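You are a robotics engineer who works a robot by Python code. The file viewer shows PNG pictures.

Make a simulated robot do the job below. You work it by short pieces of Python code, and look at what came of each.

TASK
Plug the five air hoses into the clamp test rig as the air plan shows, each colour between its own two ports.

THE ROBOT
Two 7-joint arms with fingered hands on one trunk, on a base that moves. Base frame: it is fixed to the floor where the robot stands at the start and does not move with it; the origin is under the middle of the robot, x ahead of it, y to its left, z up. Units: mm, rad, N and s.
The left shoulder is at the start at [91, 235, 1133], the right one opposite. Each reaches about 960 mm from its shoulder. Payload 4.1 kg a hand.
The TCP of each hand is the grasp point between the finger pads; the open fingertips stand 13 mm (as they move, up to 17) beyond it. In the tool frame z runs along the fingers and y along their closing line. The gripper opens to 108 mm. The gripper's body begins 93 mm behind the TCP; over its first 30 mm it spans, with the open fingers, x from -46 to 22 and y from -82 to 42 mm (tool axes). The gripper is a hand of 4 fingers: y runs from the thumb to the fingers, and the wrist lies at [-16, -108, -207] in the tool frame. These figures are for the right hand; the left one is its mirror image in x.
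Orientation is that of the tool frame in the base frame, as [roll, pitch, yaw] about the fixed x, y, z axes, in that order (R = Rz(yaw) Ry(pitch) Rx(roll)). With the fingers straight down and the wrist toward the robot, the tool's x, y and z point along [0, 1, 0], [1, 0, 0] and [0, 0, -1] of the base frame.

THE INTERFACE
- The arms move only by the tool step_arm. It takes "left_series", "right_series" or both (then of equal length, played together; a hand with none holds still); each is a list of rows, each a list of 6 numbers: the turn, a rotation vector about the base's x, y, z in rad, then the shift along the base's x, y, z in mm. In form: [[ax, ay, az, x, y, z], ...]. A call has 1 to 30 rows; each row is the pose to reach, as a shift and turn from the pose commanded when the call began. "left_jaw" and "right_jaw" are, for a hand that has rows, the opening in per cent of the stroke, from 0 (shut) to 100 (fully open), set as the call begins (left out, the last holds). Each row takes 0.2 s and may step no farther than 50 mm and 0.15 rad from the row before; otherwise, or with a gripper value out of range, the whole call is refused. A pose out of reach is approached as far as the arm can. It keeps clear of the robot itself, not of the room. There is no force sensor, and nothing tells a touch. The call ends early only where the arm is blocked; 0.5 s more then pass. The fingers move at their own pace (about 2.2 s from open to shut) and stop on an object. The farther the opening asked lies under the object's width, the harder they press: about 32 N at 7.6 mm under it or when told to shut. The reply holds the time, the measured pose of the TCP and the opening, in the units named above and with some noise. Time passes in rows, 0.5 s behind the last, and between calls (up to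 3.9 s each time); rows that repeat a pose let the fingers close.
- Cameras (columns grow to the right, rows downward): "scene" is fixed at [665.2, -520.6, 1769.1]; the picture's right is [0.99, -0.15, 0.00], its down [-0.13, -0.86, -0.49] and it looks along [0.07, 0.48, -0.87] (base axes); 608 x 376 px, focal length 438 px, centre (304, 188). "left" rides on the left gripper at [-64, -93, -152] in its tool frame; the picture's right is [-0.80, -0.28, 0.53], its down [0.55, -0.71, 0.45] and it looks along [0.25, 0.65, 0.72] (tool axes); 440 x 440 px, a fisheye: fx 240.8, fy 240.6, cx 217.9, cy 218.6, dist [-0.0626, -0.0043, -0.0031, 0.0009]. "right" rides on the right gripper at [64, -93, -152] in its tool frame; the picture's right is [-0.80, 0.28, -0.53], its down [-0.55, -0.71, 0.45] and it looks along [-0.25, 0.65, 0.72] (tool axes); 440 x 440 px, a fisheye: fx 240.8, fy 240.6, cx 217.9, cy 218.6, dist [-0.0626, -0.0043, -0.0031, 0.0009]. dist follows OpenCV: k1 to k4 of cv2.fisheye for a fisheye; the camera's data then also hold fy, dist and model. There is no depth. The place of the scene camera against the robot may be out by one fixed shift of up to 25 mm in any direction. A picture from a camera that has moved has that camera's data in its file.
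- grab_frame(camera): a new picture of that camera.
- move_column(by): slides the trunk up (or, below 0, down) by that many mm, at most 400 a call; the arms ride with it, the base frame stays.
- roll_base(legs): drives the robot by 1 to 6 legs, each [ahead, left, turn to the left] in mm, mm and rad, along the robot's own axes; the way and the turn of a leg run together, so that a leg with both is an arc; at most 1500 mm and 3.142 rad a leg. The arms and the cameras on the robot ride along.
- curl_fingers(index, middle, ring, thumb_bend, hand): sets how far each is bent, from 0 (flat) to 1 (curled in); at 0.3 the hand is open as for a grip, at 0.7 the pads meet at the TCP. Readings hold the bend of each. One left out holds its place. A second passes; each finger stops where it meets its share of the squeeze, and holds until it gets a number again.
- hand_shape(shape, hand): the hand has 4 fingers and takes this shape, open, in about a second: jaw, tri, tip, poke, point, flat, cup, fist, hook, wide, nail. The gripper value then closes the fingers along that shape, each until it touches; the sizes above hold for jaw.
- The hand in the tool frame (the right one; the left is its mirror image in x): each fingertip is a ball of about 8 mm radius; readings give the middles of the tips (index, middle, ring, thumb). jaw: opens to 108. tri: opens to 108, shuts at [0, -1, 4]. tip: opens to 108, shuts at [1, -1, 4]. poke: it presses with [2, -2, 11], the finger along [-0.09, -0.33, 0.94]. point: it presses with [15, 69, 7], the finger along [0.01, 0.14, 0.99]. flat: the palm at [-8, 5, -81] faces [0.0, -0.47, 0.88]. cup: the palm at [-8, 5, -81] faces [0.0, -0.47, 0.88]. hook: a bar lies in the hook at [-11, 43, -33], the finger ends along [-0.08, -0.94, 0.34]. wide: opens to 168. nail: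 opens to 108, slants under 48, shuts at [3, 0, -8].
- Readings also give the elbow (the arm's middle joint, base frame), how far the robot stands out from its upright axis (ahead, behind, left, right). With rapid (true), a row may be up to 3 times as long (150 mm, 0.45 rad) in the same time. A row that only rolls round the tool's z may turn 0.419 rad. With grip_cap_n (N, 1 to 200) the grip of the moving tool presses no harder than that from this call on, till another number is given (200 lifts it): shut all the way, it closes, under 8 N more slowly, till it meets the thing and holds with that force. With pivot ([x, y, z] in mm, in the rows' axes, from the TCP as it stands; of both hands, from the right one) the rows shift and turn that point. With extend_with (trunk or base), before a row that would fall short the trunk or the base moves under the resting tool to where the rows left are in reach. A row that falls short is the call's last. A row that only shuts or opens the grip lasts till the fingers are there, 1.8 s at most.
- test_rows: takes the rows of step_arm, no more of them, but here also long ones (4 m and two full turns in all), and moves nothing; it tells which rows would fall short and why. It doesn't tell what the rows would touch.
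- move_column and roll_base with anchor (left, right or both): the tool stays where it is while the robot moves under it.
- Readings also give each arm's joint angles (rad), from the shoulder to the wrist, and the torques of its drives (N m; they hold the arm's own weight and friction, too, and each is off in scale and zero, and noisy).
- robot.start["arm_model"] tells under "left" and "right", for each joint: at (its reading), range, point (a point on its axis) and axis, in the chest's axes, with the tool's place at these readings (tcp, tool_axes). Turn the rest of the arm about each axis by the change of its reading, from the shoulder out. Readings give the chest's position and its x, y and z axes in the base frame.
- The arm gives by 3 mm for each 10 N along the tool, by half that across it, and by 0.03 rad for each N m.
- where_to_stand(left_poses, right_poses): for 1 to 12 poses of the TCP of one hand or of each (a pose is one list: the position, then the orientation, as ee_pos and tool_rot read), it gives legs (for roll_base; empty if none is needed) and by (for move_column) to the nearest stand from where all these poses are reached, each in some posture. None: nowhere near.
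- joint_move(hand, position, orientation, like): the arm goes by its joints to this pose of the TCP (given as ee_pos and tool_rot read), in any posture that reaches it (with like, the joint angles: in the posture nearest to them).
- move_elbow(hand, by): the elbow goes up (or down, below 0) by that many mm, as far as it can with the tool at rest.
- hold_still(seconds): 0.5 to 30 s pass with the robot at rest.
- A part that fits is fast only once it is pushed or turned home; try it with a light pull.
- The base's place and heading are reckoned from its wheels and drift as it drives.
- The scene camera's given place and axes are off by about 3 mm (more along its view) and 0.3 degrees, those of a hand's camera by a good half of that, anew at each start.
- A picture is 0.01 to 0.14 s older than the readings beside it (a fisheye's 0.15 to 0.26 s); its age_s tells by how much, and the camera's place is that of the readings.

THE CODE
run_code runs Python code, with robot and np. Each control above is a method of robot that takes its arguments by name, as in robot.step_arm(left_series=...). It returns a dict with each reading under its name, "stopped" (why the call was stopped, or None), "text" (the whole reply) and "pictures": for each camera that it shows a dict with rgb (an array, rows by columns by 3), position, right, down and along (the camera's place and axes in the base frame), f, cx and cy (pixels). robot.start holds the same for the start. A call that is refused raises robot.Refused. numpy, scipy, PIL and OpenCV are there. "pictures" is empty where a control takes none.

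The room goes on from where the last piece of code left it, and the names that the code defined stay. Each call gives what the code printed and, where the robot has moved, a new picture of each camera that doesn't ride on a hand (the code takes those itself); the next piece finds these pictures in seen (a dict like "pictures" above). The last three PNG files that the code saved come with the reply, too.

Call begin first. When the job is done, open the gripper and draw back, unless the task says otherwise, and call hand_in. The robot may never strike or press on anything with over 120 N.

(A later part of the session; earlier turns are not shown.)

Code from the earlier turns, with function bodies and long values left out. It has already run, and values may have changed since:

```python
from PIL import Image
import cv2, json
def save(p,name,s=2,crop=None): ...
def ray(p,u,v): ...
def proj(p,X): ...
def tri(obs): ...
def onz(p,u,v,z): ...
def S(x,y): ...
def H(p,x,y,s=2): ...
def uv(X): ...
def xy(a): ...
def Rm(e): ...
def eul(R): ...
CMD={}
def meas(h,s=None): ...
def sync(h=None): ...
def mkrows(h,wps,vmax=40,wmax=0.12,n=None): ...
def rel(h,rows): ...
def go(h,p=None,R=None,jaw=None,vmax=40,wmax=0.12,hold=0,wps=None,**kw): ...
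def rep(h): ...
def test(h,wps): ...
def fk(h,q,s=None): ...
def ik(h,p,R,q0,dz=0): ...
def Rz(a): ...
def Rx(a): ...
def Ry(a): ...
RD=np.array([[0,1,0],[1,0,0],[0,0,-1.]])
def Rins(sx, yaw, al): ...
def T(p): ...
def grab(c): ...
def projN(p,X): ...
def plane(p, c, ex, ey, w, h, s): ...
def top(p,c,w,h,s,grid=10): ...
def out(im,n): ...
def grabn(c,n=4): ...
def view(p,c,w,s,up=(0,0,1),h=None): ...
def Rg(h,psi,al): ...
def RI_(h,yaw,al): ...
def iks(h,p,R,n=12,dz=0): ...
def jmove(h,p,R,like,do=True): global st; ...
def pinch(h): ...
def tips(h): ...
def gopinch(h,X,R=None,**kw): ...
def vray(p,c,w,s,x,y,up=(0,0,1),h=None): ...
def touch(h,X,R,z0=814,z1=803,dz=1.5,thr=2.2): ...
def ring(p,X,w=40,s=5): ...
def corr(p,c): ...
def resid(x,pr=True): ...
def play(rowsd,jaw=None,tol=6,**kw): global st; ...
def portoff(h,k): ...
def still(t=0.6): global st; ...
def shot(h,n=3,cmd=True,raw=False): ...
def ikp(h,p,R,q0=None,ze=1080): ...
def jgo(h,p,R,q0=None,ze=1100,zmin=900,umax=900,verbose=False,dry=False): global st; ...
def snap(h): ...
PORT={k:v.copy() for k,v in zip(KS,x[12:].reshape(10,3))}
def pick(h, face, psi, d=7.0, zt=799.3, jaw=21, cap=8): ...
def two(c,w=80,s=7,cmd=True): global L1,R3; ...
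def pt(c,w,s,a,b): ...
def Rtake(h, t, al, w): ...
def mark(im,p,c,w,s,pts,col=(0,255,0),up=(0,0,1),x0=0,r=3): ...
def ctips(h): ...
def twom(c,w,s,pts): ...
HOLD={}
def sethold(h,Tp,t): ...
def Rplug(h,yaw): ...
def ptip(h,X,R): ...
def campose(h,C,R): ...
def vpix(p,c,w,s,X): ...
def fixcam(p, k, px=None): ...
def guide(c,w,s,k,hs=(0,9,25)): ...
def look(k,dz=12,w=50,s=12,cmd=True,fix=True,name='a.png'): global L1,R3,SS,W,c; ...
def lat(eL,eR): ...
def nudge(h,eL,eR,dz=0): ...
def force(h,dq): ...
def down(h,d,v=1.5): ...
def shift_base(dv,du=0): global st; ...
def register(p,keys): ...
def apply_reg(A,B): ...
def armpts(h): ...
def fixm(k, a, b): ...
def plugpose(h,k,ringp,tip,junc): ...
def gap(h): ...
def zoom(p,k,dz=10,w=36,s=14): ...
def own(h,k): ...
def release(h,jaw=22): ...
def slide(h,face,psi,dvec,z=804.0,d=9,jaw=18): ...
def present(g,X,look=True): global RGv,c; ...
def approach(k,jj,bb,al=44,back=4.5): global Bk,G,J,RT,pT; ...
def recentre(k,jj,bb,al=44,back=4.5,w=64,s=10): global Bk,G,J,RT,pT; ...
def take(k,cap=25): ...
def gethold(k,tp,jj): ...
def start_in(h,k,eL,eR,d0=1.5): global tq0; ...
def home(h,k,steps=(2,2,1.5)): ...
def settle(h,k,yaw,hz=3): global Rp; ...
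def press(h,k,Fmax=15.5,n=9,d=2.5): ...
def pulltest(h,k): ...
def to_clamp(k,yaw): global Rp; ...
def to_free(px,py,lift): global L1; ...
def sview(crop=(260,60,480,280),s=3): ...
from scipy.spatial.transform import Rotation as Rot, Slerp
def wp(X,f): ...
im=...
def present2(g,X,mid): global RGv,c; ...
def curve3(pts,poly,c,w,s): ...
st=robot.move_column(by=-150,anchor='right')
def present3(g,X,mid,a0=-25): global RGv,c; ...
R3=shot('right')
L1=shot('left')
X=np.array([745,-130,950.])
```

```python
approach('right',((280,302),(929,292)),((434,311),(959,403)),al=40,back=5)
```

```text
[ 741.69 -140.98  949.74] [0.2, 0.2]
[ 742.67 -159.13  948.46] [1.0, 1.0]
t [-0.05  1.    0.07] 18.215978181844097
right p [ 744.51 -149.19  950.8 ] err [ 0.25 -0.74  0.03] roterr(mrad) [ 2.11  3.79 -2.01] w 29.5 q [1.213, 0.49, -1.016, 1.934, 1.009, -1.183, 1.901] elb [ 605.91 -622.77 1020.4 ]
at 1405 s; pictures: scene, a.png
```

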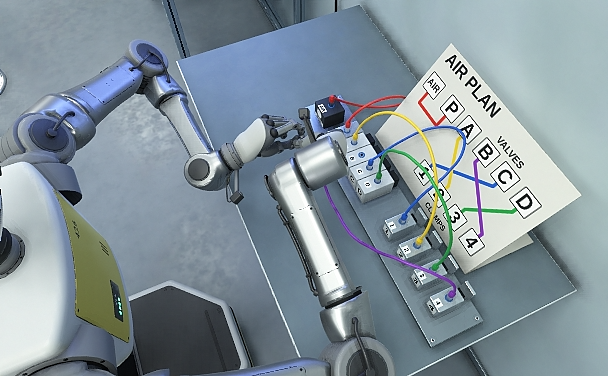

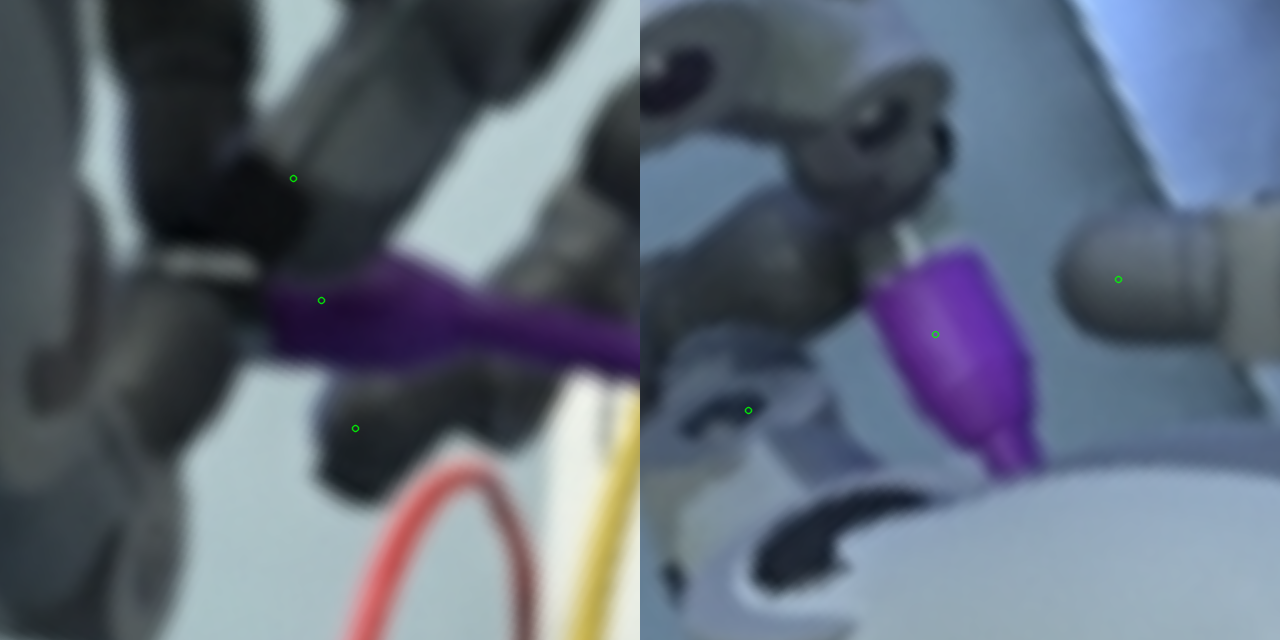

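```python
recentre('right',((268,303),(930,287)),((460,317),(1003,436)),al=40,back=5)
```

```text
[ 743.18 -140.62  949.46] [0.5, 0.5]
[ 744.51 -158.58  947.67] [0.8, 0.8]
t [-0.07  0.99  0.1 ] 18.105246489210707
move [ 1.65  0.39 -0.5 ] [1.66 0.1  1.16]
at 1406 s; pictures: scene, a.png
```

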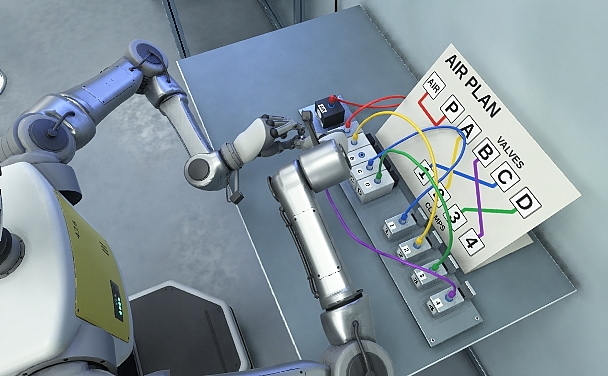

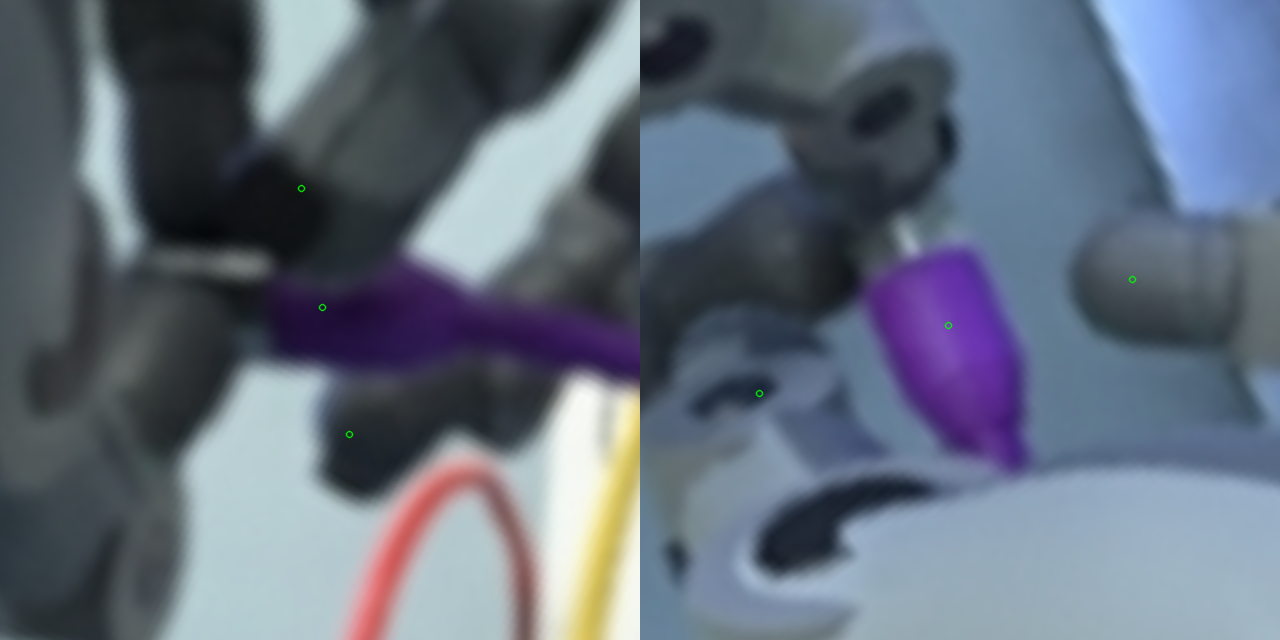

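```python
c=take('right',cap=28)
```

```text
6.9 [[1.8, 9.4, 5.0], [-8.9, -2.7, -62.5], [-27.0, -5.1, -70.4], [1.5, -11.2, 3.4]]
6.9 [[0.3, 9.8, 3.6], [-8.9, -2.7, -62.5], [-27.0, -5.1, -70.4], [1.5, -11.2, 3.4]]
at 1415 s; pictures: scene, a.png
```

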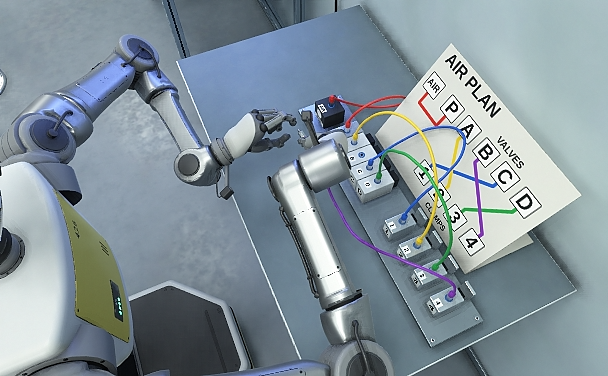

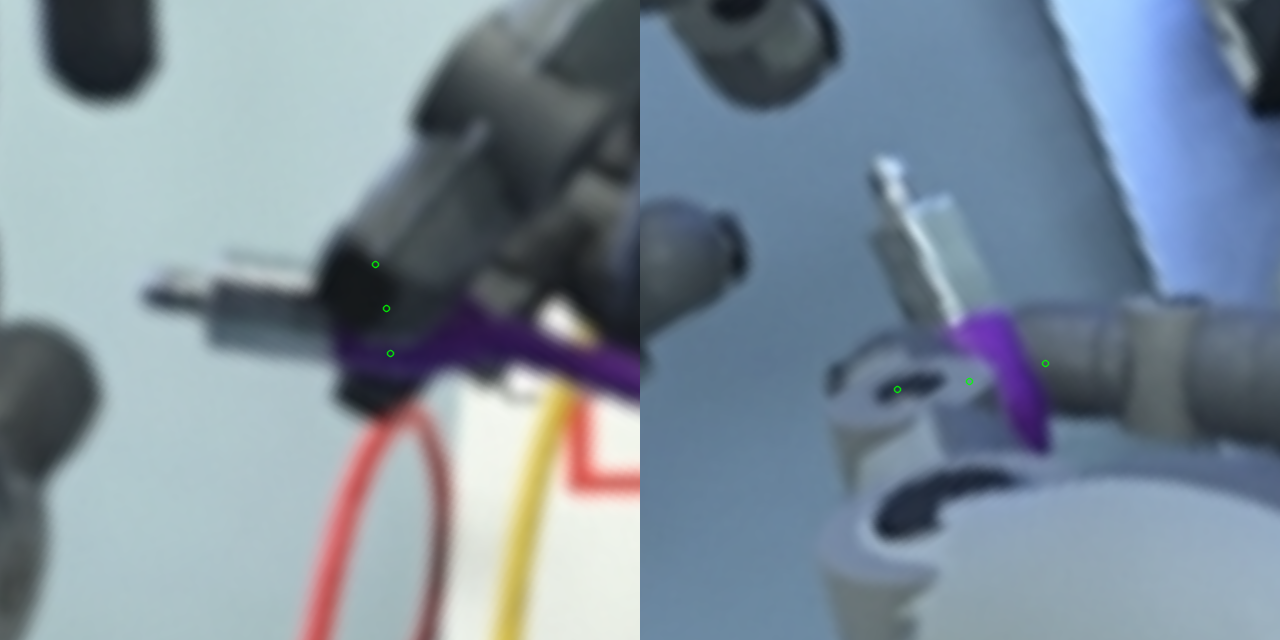

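```python
gethold('right',((146,288),(882,168)),((337,314),(965,340)))
go('left',CMD['left'][0]+[0,110,30],vmax=20,jaw=8)
Tp=CMD['right'][0]+CMD['right'][1]@HOLD['right'][0]; tt=CMD['right'][1]@HOLD['right'][1]; print(Tp,tt)
Ro=RI_('left',-8,22); po=campose('left',Tp+tt*260,Ro); print(po)
jgo('left',po,Ro,q0=[.6,1.2,-.7,1.9,.6,-.4,-.5],verbose=True,umax=930,dry=True)
```

```text
[ 741.01 -115.45  952.16] [0.0, 0.0]
[ 744.67 -139.61  948.48] [0.4, 0.4]
24.708367958578332
hold (array([23.84, -1.85, 22.79]), array([ 0.78, -0.09,  0.62])) alpha 38.572972665214174
[ 741.01 -115.45  952.16] [-0.15  0.98  0.15]
[854.23  24.   993.32]
ik [ 0.78  1.5  -1.01  1.79 -0.18  0.32  0.29] 0.0 0.73 path [723.52  -1.16 918.79] [854.23  30.17 993.31]
at 1416 s; pictures: scene
```

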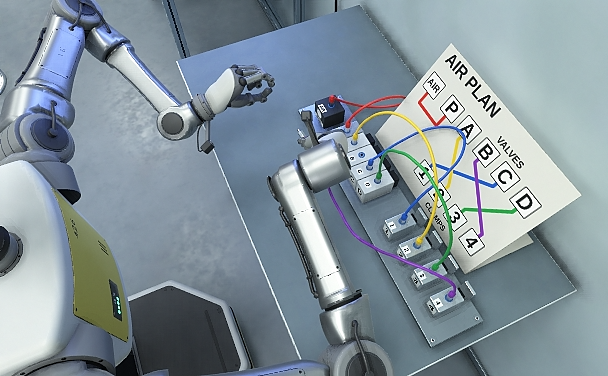

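```python
go('left',CMD['left'][0]+[0,60,70],vmax=25)
jgo('left',po+[0,50,60],Ro,q0=[.6,1.2,-.7,1.9,.6,-.4,-.5],verbose=True,umax=930,zmin=970)
go('left',po,Ro,vmax=15); still()
L1=shot('left')
Rr=CMD['right'][1]; ey=Rr[:,1]-tt*(tt@Rr[:,1]); ey/=np.linalg.norm(ey); fb=np.cross(tt,ey)
if fb@Rr[:,2]<0: fb=-fb
# plane through the boot top, right = thumb side, down = finger heading
C0=Tp-tt*44
im=plane(L1,C0-fb*20,-ey,fb,160,140,6).copy()
for yaw,col in ((10,(255,0,0)),(0,(0,255,0)),(-10,(0,255,255)),(-20,(255,255,0))):
    for s_ in (1,-1):
        # neighbours at +-40 along v, seen in the hand's frame
        d=s_*40*np.array([np.cos(np.radians(yaw)),np.sin(np.radians(yaw))]) # (along +y, along heading)
        cv2.circle(im,(int(480-d[0]*6),int(420+(20+d[1])*6)),42,col,1)
cv2.circle(im,(480,540),42,(255,255,255),1)
out(im,'a.png')
```

```text
ik [ 0.53  1.43 -0.25  1.9   2.01 -0.63 -1.78] 0.0 0.61 path [724.08  57.65 961.94] [ 854.23  198.43 1058.97]
ik [ 0.53  1.43 -0.25  1.9   2.01 -0.63 -1.78] 0.0027093709224918806 0.6137689195653302 path [724.08  57.65 961.94] [ 854.23  198.43 1058.97]
Traceback (most recent call last):
  File "code196", line 2, in <module>
    jgo('left',po+[0,50,60],Ro,q0=[.6,1.2,-.7,1.9,.6,-.4,-.5],verbose=True,umax=930,zmin=970)
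    ~~~^^^^^^^^^^^^^^^^^^^^^^^^^^^^^^^^^^^^^^^^^^^^^^^^^^^^^^^^^^^^^^^^^^^^^^^^^^^^^^^^^^^^^^
  File "code33", line 28, in jgo
    if e>3 or path[:,2].min()<zmin or path[:,0].max()>umax: print('ik',q2,e,m,'path',path.min(0),path.max(0)); raise RuntimeError('bad joint path')
                                                                                                               ^^^^^^^^^^^^^^^^^^^^^^^^^^^^^^^^^^^^
RuntimeError: bad joint path
at 1418 s; pictures: scene
```

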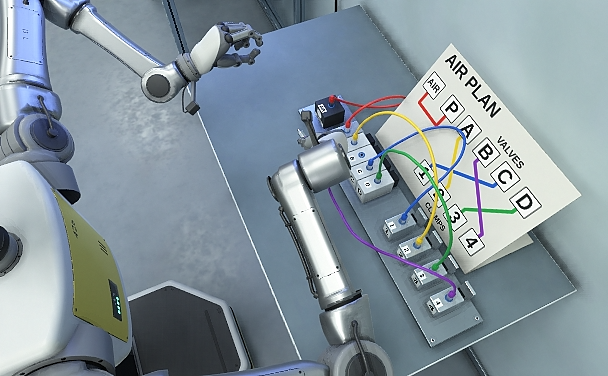

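```python
jgo('left',po+[0,50,60],Ro,q0=[.78,1.5,-1.01,1.79,-.18,.32,.29],verbose=True,umax=930,zmin=950)
go('left',po,Ro,vmax=15); still()
L1=shot('left')
Rr=CMD['right'][1]; ey=Rr[:,1]-tt*(tt@Rr[:,1]); ey/=np.linalg.norm(ey); fb=np.cross(tt,ey)
if fb@Rr[:,2]<0: fb=-fb
C0=Tp-tt*44
im=plane(L1,C0-fb*20,-ey,fb,160,140,6).copy()
for yaw,col in ((10,(255,0,0)),(0,(0,255,0)),(-10,(0,255,255)),(-20,(255,255,0))):
    for s_ in (1,-1):
        d=s_*40*np.array([np.cos(np.radians(yaw)),np.sin(np.radians(yaw))]) # (along +y, along heading)
        cv2.circle(im,(int(480-d[0]*6),int(420+(20+d[1])*6)),42,col,1)
cv2.circle(im,(480,540),42,(255,255,255),1)
out(im,'a.png')
```

```text
ik [ 0.65  1.5  -0.67  1.62 -0.49  0.58  0.62] 0.0 0.9 path [ 724.08   57.65 1004.42] [ 855.6    75.12 1058.97]
at 1423 s; pictures: scene, a.png
```

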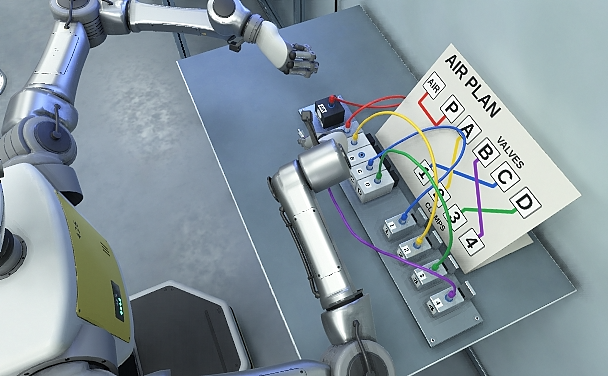

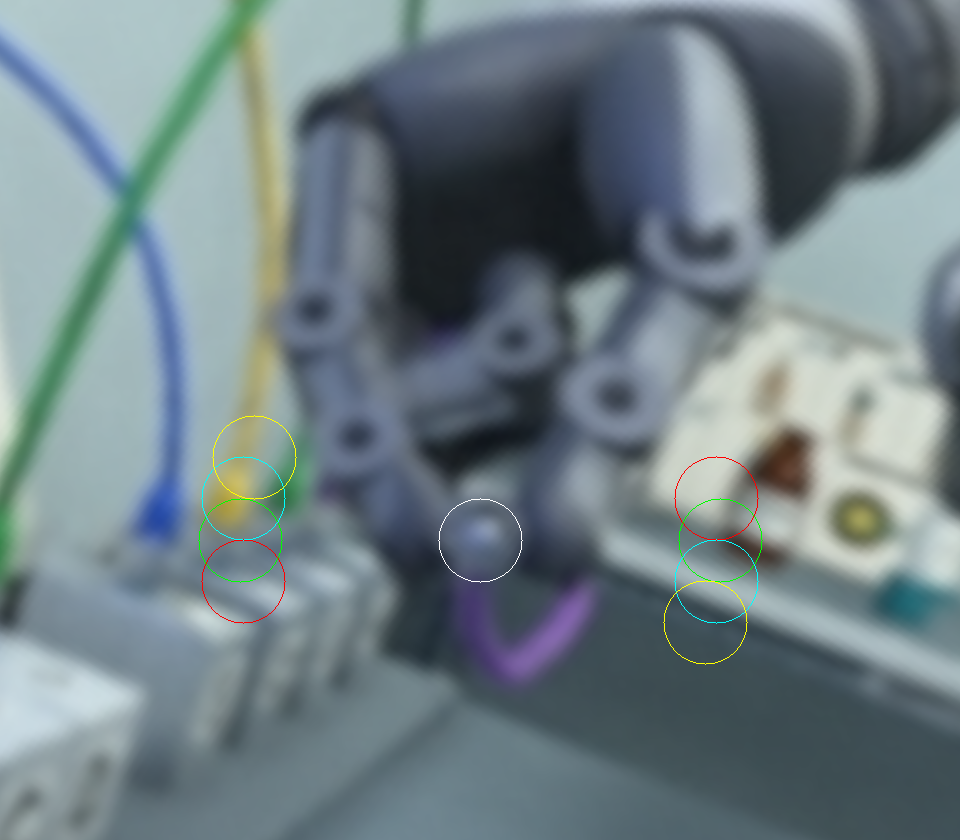

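```python
k='B'
Ro=RI_('left',30,22); po=campose('left',PORT[k]+[-150,200,95],Ro); print(po)
go('left',po+[-20,70,50],Ro,vmax=20); rep('left')
Rp=Rplug('right',3); R0=CMD['right'][1]
sl=Slerp([0,1],Rot.from_matrix([R0,Rp]))
w=[wp([755,-150,975],0.4),wp([795,-189,965],1),wp([850,-189,925],1),wp(PORT[k]+[0,0,35],1),wp(PORT[k]-[0,0,20],1)]
tx=test('right',w); print(tx); assert tx.startswith('every')
go('right',wps=w[:2],vmax=12,wmax=0.07); still(); rep('right'); print(st['right_fingertips'])
L1=shot('left'); out(view(L1,[860,-260,960],320,2.8),'a.png')
```

```text
[917.22  13.91 958.91]
left p [ 898.8   85.  1009.1] err [1.58 1.08 0.19] roterr(mrad) [ 0.78 -0.91  1.42] w 8.9 q [1.63, 1.525, -1.998, 1.916, -0.271, -0.476, 0.846] elb [ 416.95  265.64 1216.5 ]
every row is in reach
right fingertips at the last pose, as now bent (base frame): [[892.0, 61.0, 871.0], [853.0, 33.0, 920.0], [859.0, 30.0, 939.0], [897.0, 40.0, 871.0]]
right p [ 792.49 -190.2   996.9 ] err [ 0.36 -0.2  -0.99] roterr(mrad) [ 0.93  2.49 -1.28] w 7.1 q [1.559, 0.668, -1.485, 2.056, 0.41, -0.867, 0.422] elb [ 609.38 -646.56 1144.3 ]
[[0.8, 10.8, 4.2], [-8.9, -2.7, -62.5], [-27.0, -5.1, -70.4], [0.9, -11.1, 3.3]]
at 1433 s; pictures: scene, a.png
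```

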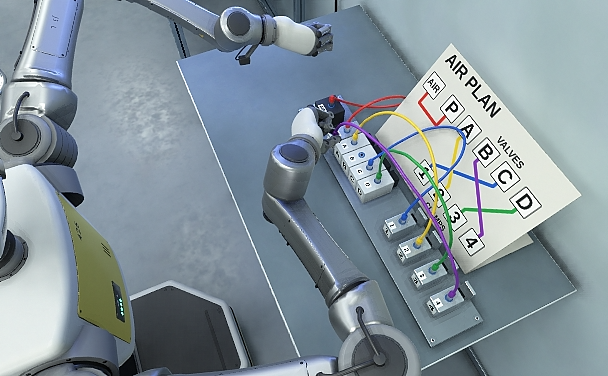

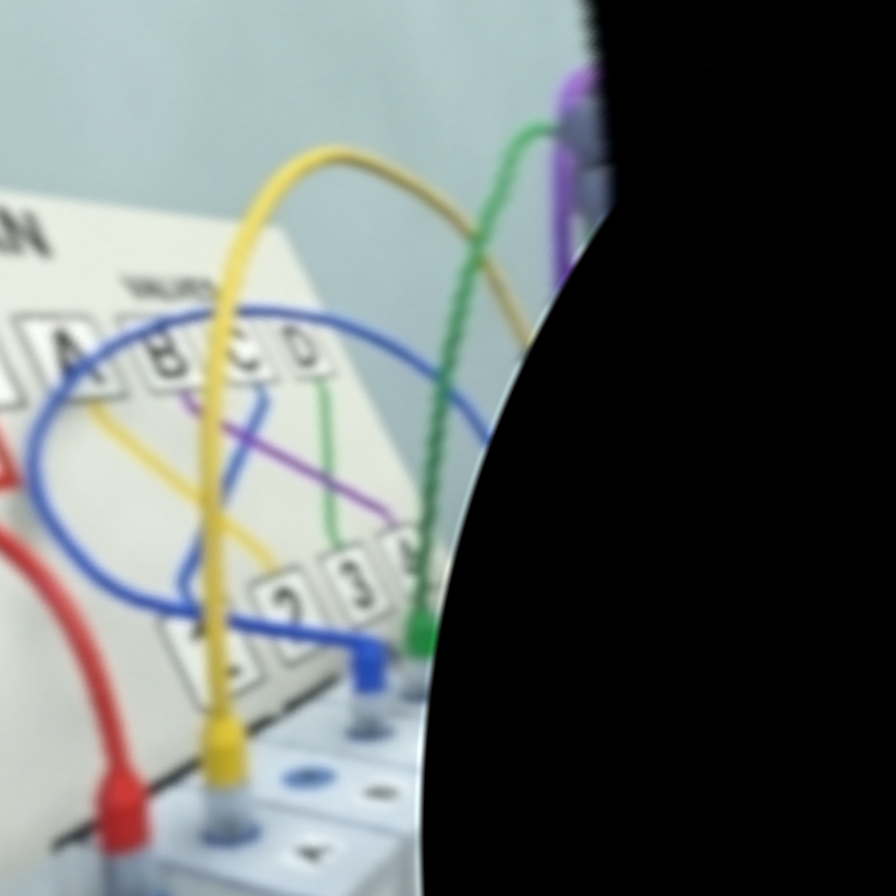

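```python
go('right',wps=w[2:4],vmax=8); rep('right')
tx=test('left',[(po,Ro)]); assert tx.startswith('every'),tx
go('left',po,Ro,vmax=15); rep('left'); armpts('left')
go('right',ptip('right',PORT[k]+[0,0,16],Rp),vmax=4); still()
look(k,dz=18,w=60,s=10,fix=False); out(np.hstack([view(L1,PORT[k]+[0,0,50],160,3.5),view(R3,PORT[k]+[0,0,50],160,3.5)]),'b.png')
```

```text
right p [ 874.44 -189.58  929.  ] err [ 0.33  0.54 -0.37] roterr(mrad) [-0.95  2.74 -1.61] w 7.5 q [1.438, 0.581, -1.517, 1.752, 0.332, -0.648, 0.34] elb [ 615.29 -627.86 1091.  ]
left p [917.35  13.44 957.7 ] err [ 0.13 -0.48 -1.21] roterr(mrad) [-1.72 -1.2   0.69] w 8.9 q [1.539, 1.326, -1.967, 1.902, -0.26, -0.67, 0.867] elb [ 483.06  227.48 1193.  ]
left elbow [ 481.55  230.62 1193.79] wrist [ 697.89   14.31 1053.78] [ 749.8     6.18 1037.5 ] cam [726.98  10.89 956.48]
at 1441 s; pictures: scene, a.png, b.png
```

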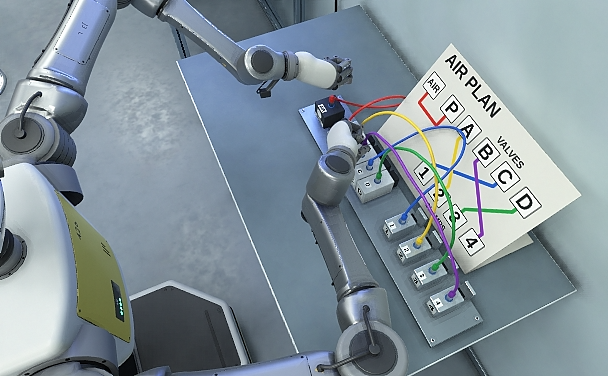

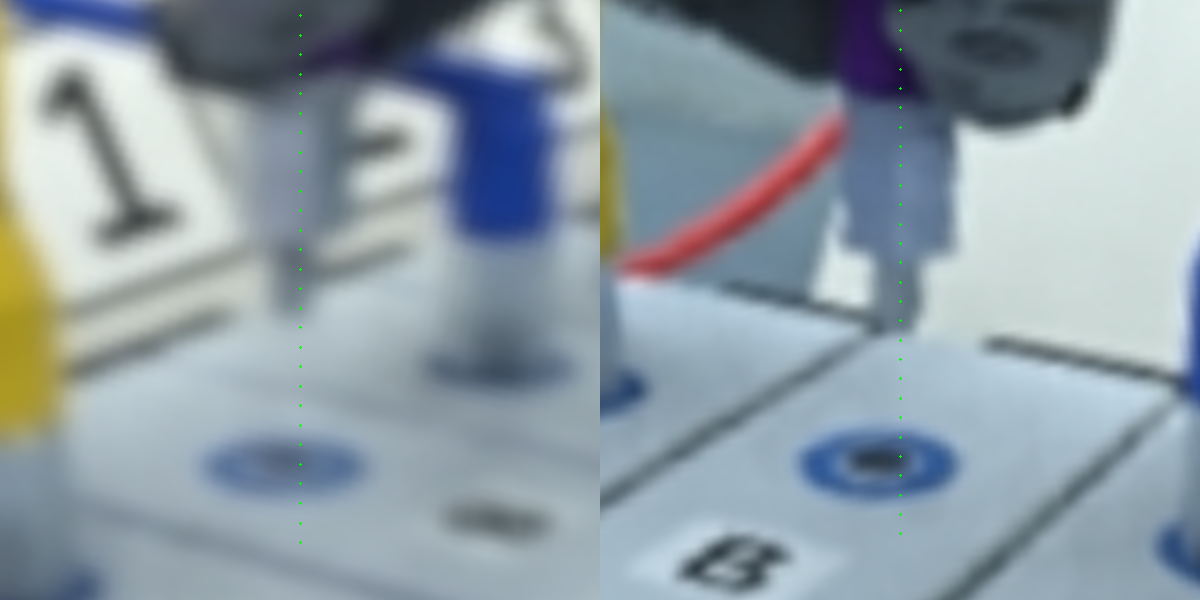

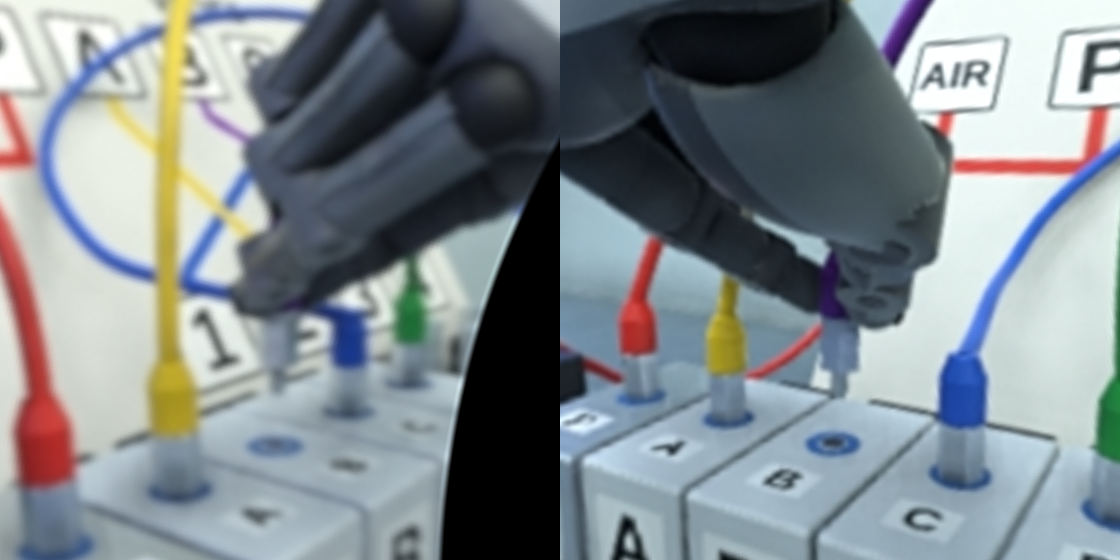

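```python
plugpose('right',k,((285,466),(879,464)),((291,305),(898,320)),((302,62),(896,82)))
settle('right',k,3)
```

```text
cam shift [-1.29 -0.83 -0.29]
cam shift [ 1.08 -1.88  0.01]
[ 0.59 -1.99 16.31] [0.3, 0.3]
[-0.49 -2.39 41.15] [0.4, 0.4]
len 24.862711488070293
axis [ 0.04  0.02 -1.  ]
hold (array([23.06, -3.79, 22.97]), array([ 0.75, -0.07,  0.66])) alpha 41.10835634927238
at 1443 s; pictures: scene, a.png
```

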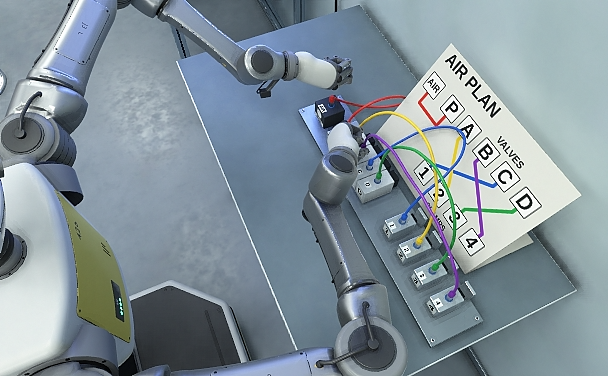

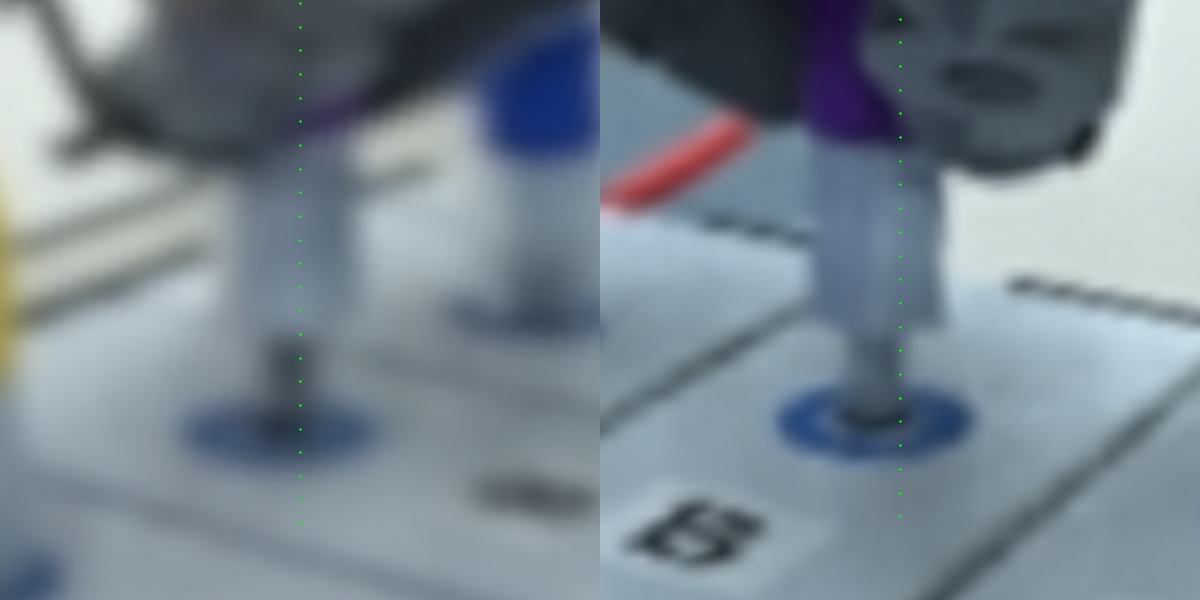

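```python
start_in('right',k,0.6,0.0)
```

```text
err [-0.09 -0.43  1.54] dtq [-3.01 -0.77 -1.65  0.32  0.46 -0.05  0.19] F [-0.69  0.01 -3.92] tips [  0.2  10.2   2.7   0.9 -11.1   3.3]
err [ 1.04 -0.85  3.74] dtq [-5.55 -1.54 -3.7   0.42  0.94 -0.14  0.37] F [-0.74  0.37 -7.98] tips [  0.2  10.2   2.7   0.9 -11.1   3.3]
at 1448 s; pictures: scene, a.png
```

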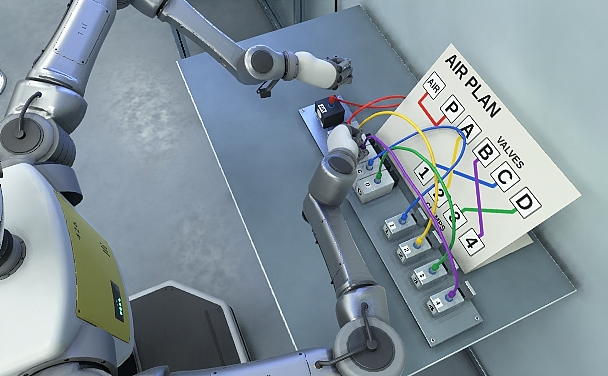

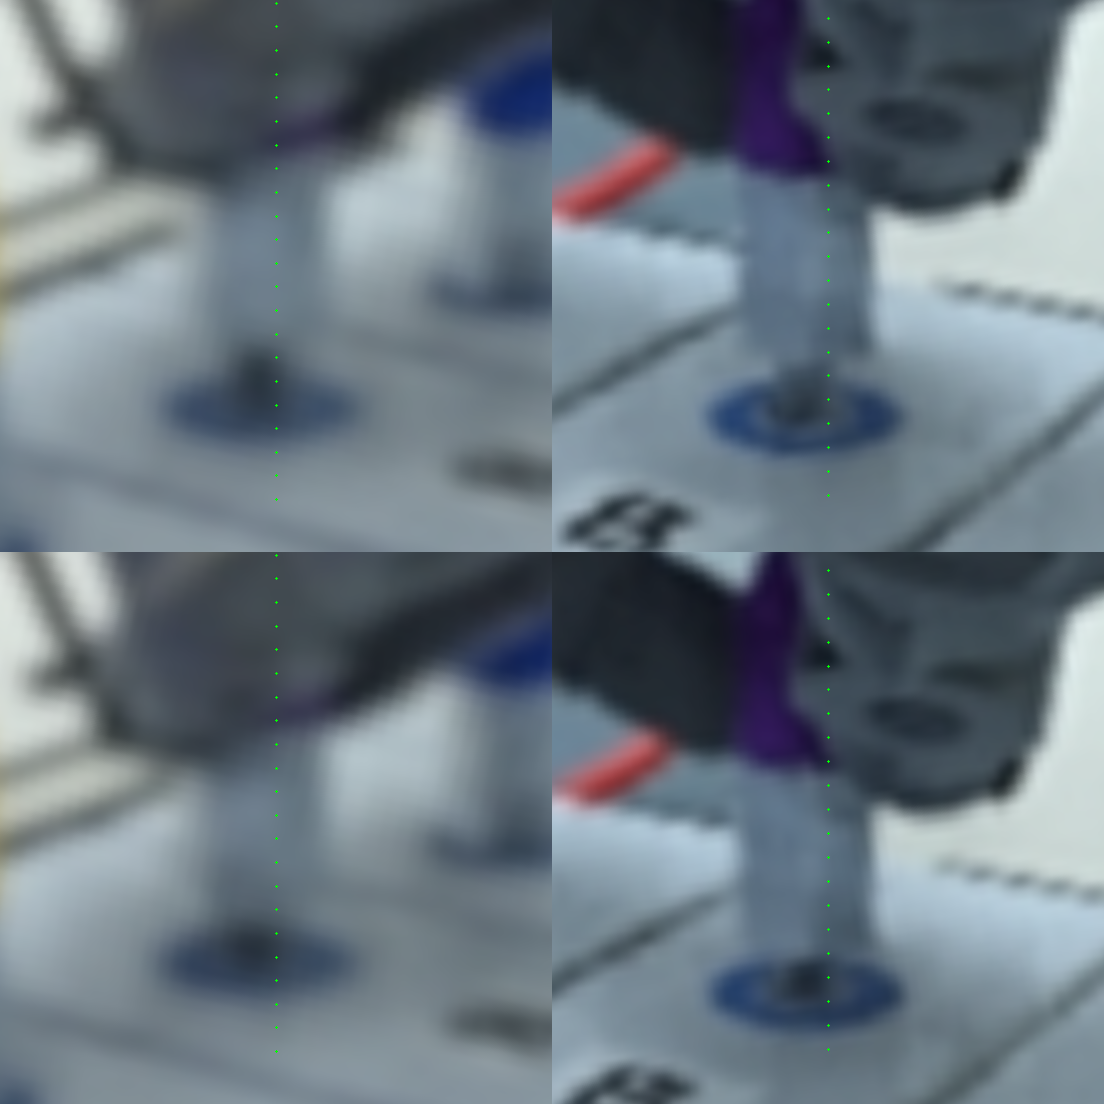

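```python
a=press('right',k,Fmax=16); b=pulltest('right',k); out(np.vstack([a,b]),'a.png')
```

```text
err [-1.09  0.06  3.84] dtq [-6.8  -1.69 -5.03  0.32  1.17 -0.17  0.4 ] F [ -0.42   0.37 -10.22] tips [  0.2  10.2   2.7   1.3 -10.5   3.4]
err [-0.11  0.61  4.44] dtq [-6.36 -1.6  -4.46  0.57  1.09 -0.13  0.29] F [-1.23 -0.04 -9.1 ] tips [  2.    8.9   3.    1.3 -10.5   3.4]
err [-0.17 -0.72  5.54] dtq [-7.82 -2.03 -5.71  0.26  1.33 -0.13  0.4 ] F [ -0.11   0.87 -11.88] tips [  2.    8.9   3.    1.3 -10.5   3.4]
err [-0.47 -1.05  7.74] dtq [-10.01  -2.26  -7.12   0.48   1.7   -0.25   0.55] F [ -1.12   0.08 -14.57] tips [  2.    8.9   3.    1.3 -10.5   3.4]
err [-0.46 -0.64  9.84] dtq [-11.35  -2.92  -8.34   0.71   1.87  -0.07   0.61] F [ -1.35   0.71 -16.81] tips [  0.7   8.5   2.8   1.3 -10.5   3.4]
err [-0.02 -0.55  0.2 ] dtq [-0.79  0.95  0.27 -0.51  0.05 -0.32  0.01] F [ 0.29 -1.37 -0.15] tips [  0.6  10.    3.2   1.3 -10.5   3.4]
err [ 0.23 -0.41 -1.8 ] dtq [ 3.43 -0.35  3.1  -0.07 -0.62  0.07 -0.17] F [1.55 2.04 4.55] tips [  0.7   9.6   3.1   1.3 -10.5   3.4]
at 1460 s; pictures: scene, a.png
```

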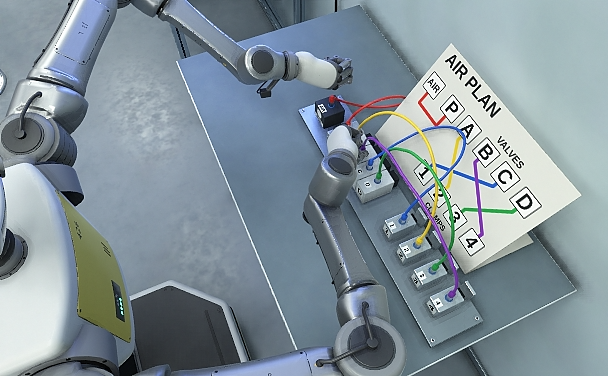

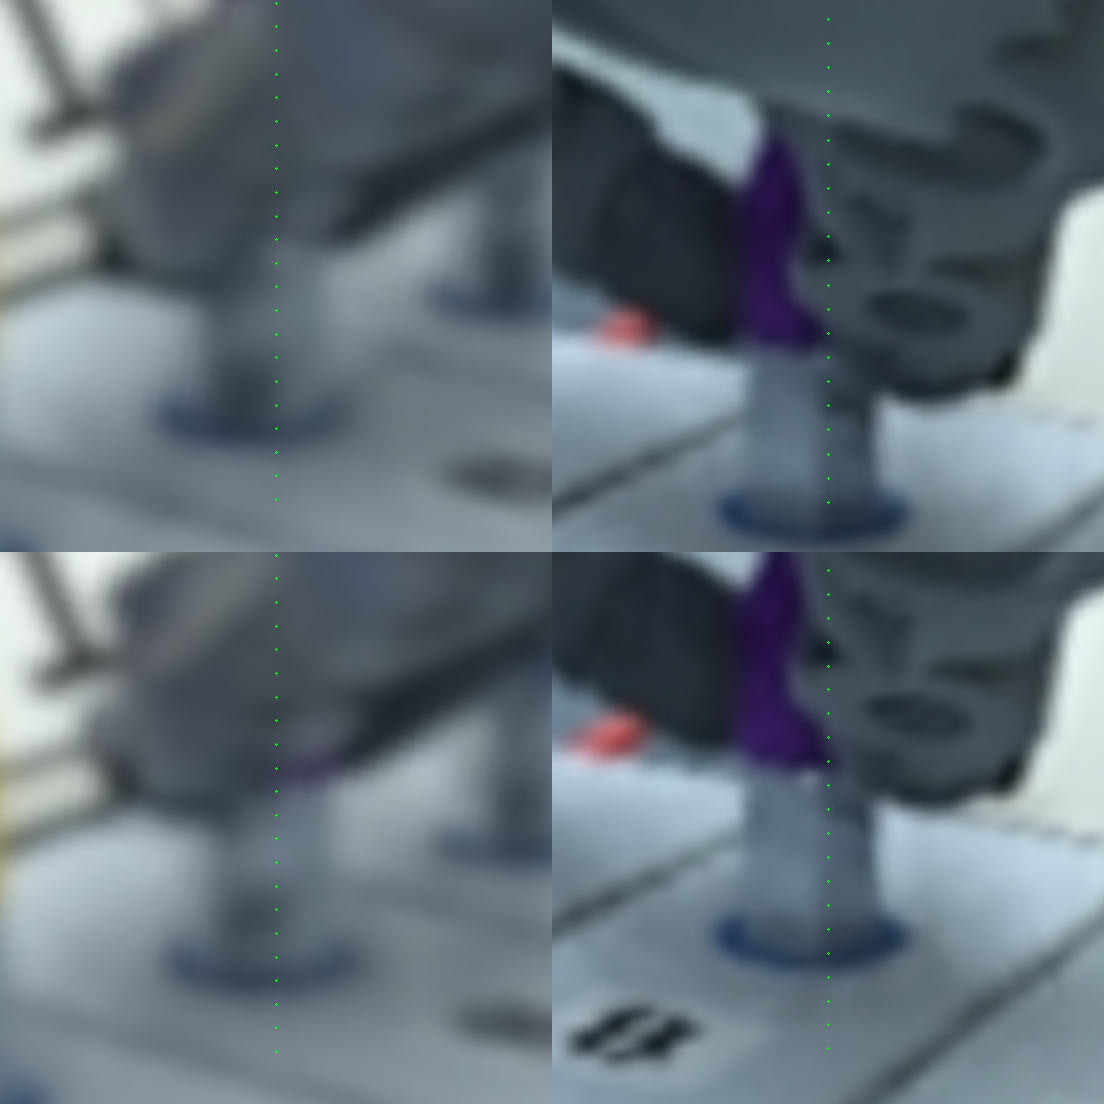

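```python
down('right',7,v=2); release('right',jaw=20)
go('right',CMD['right'][0]+[-70,0,50],vmax=20); still()
L1=shot('left');R3=shot('right')
out(np.hstack([view(L1,PORT[k]+[0,0,25],160,4),view(R3,PORT[k]+[0,0,25],160,4)]),'a.png')
go('left',CMD['left'][0]+[-20,70,70],vmax=20); still(); out(sview((290,60,500,350),3),'b.png')
```

```text
err [-0.53 -0.52  4.2 ] dtq [-5.02 -1.62 -3.61  0.22  0.93  0.    0.29] F [ 0.09  1.14 -7.86] tips [  1.3  10.1   2.8   1.3 -10.5   3.4]
err [-0.02 -0.55  0.8 ] dtq [-1.79 -0.38 -0.61 -0.13  0.34 -0.11  0.07] F [ 0.51  0.38 -2.43] tips [  1.3  10.1   2.8   1.3 -10.5   3.4]
at 1474 s; pictures: scene, a.png, b.png
```

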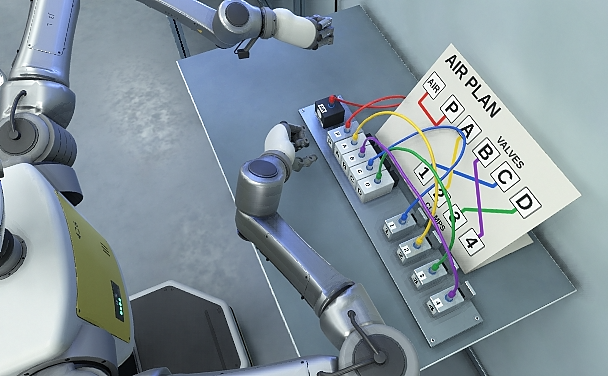

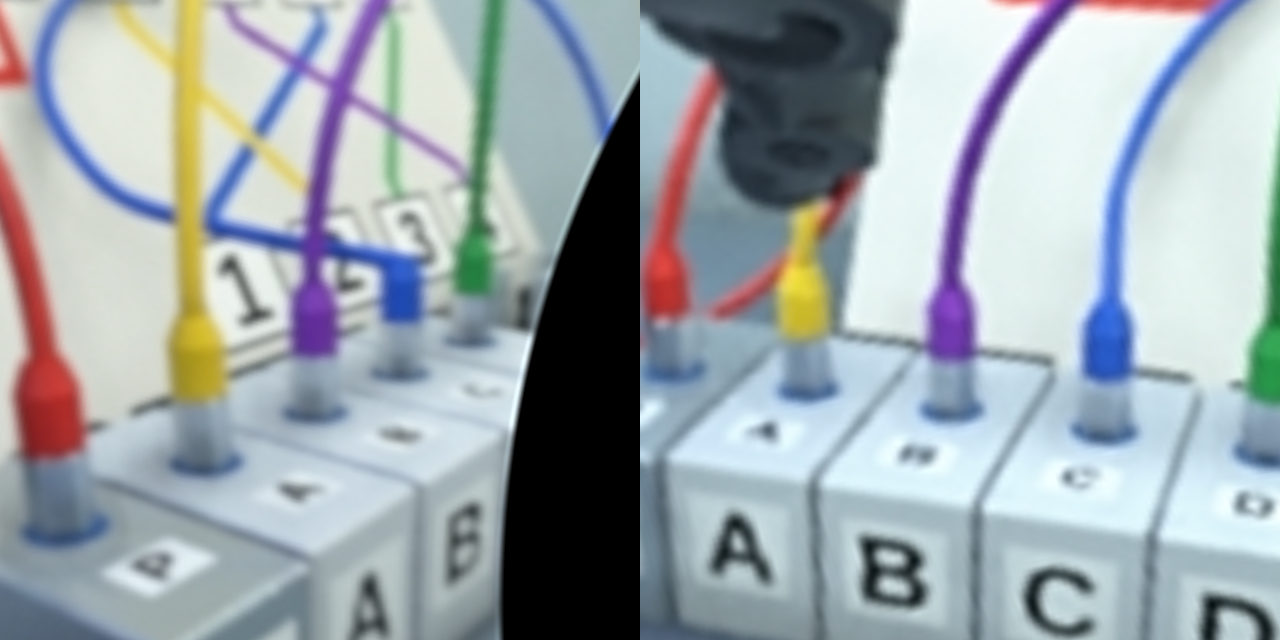

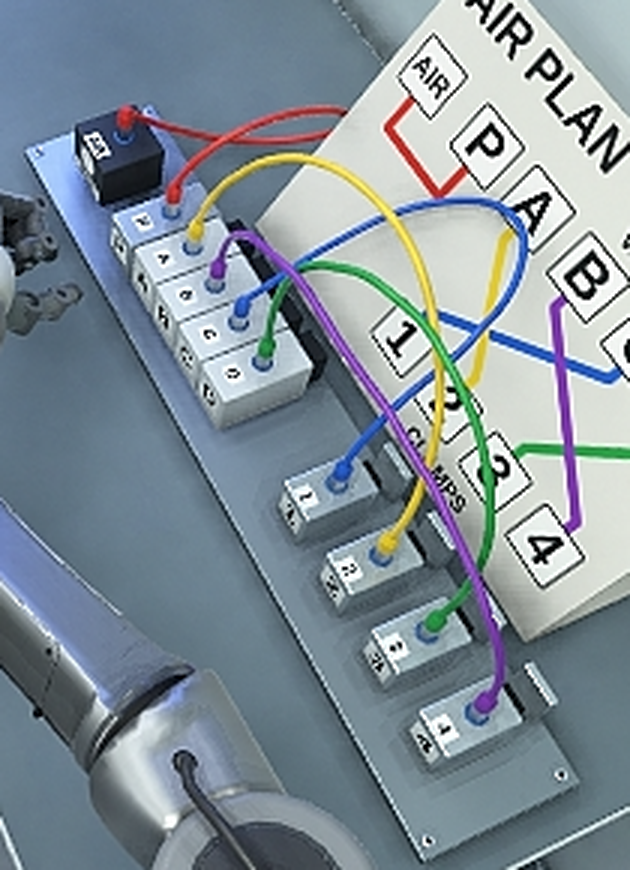

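```python
ims={}
def shots(keys):
    global R3
    R3=shot('right')
    for kk in keys: ims[kk]=view(R3,PORT[kk]+[0,0,16],64,4)
go('right',[720,-130,990],RI_('right',0,35),vmax=25); still(); shots(['AIR','P','A','B','C','D']); Ra=R3
go('right',[760,-430,990],RI_('right',-10,35),vmax=25); still(); shots(['1','2','3','4'])
ks=['AIR','P','A','B','C','D','1','2','3','4']
for kk in ks:
    ims[kk]=np.ascontiguousarray(ims[kk]); cv2.putText(ims[kk],kk,(5,22),0,0.7,(255,255,0),2,cv2.LINE_AA)
out(np.vstack([np.hstack([ims[x] for x in ks[:5]]),np.hstack([ims[x] for x in ks[5:]])]),'a.png')
out(view(R3,[950,-330,930],620,1.7,h=400),'b.png')
```

```text
at 1480 s; pictures: scene, a.png, b.png
```

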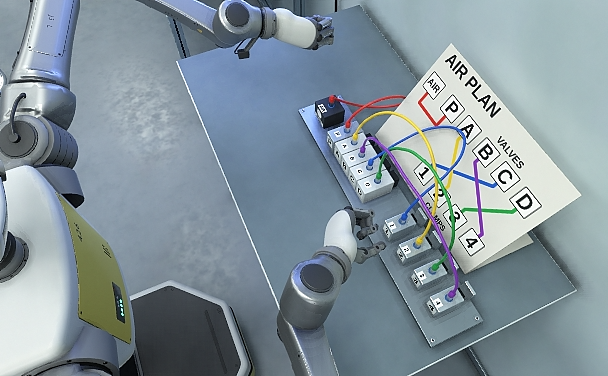

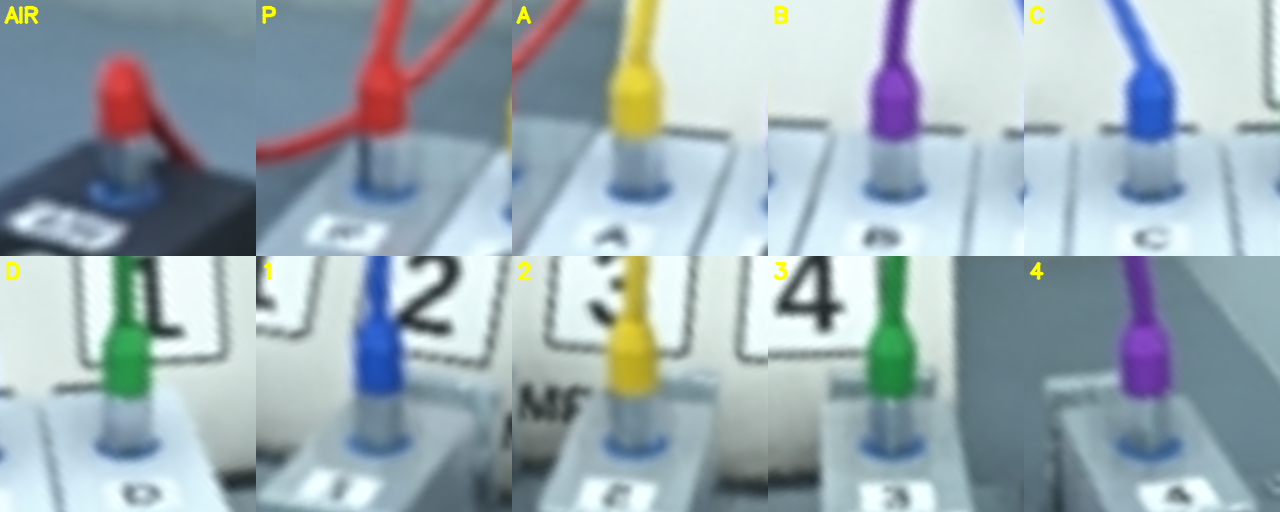

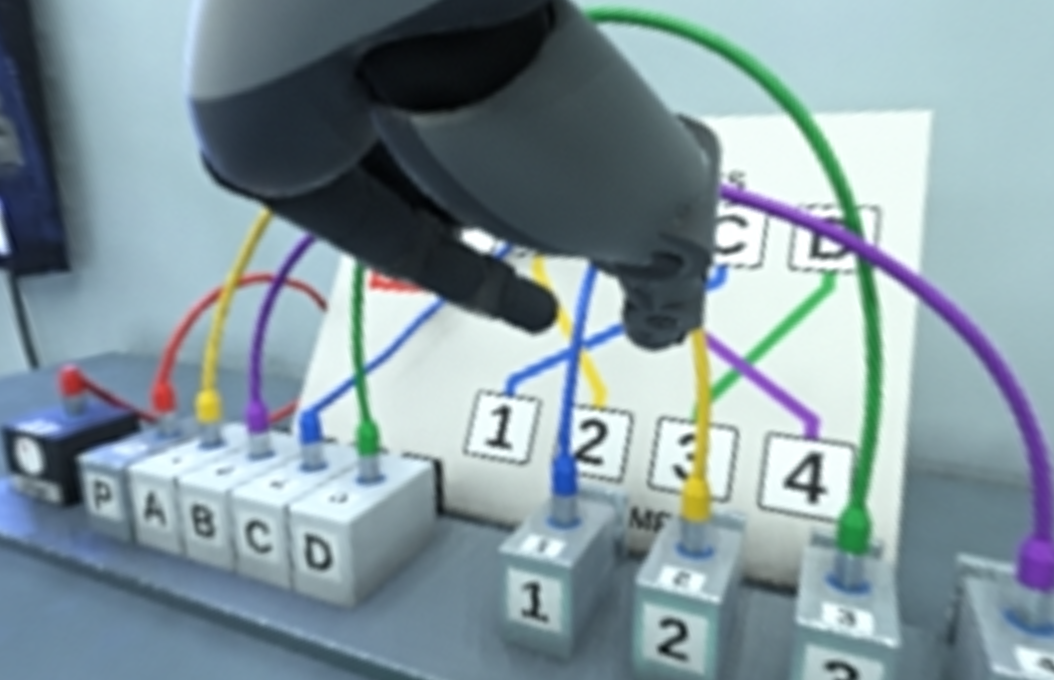

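```python
wr=[([720,-560,1060],None),([690,-720,1080],None)]
wr=[(p,CMD['right'][1]) for p,_ in wr]; tx=test('right',wr); print(tx); assert tx.startswith('every')
go('right',wps=wr,vmax=30)
wl=[([800,200,1090],CMD['left'][1]),([730,260,1090],CMD['left'][1])]; tx=test('left',wl); print(tx); assert tx.startswith('every')
go('left',wps=wl,vmax=30)
for h in ('left','right'):
    st_=robot.hand_shape(shape='jaw',hand=h); go(h,jaw=100,hold=6,grip_cap_n=200)
st=robot.hold_still(seconds=5); rep('left'); rep('right')
S0=np.asarray(robot.start['pictures']['scene']['rgb']).astype(np.uint8); S2=np.asarray(robot.grab_frame(camera='scene')['pictures']['scene']['rgb']).astype(np.uint8)
cr=lambda a: np.array(Image.fromarray(a).crop((280,20,600,360)).resize((640,680),Image.LANCZOS))
out(np.hstack([cr(S0),cr(S2)]),'a.png')
```

```text
every row is in reach
right fingertips at the last pose, as now bent (base frame): [[859.0, -491.0, 1078.0], [821.0, -517.0, 1117.0], [825.0, -521.0, 1137.0], [862.0, -528.0, 1079.0]]
every row is in reach
left fingertips at the last pose, as now bent (base frame): [[637.0, 432.0, 1090.0], [600.0, 417.0, 1117.0], [596.0, 419.0, 1138.0], [619.0, 448.0, 1092.0]]
left p [ 730.82  260.58 1089.8 ] err [ 0.82  0.58 -0.2 ] roterr(mrad) [ 1.43 -0.54 -0.72] w 105.0 q [1.625, 2.169, -1.888, 2.133, 0.351, -0.066, 0.049] elb [ 175.92  296.06 1210.8 ]
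right p [ 692.63 -720.19 1081.  ] err [ 2.63 -0.19  1.  ] roterr(mrad) [-3.51 -1.49  1.01] w 106.0 q [1.88, 2.093, -1.742, 2.382, 1.813, -0.443, -1.117] elb [ 188.49 -903.95 1209.2 ]
at 1496 s; pictures: scene, a.png
```

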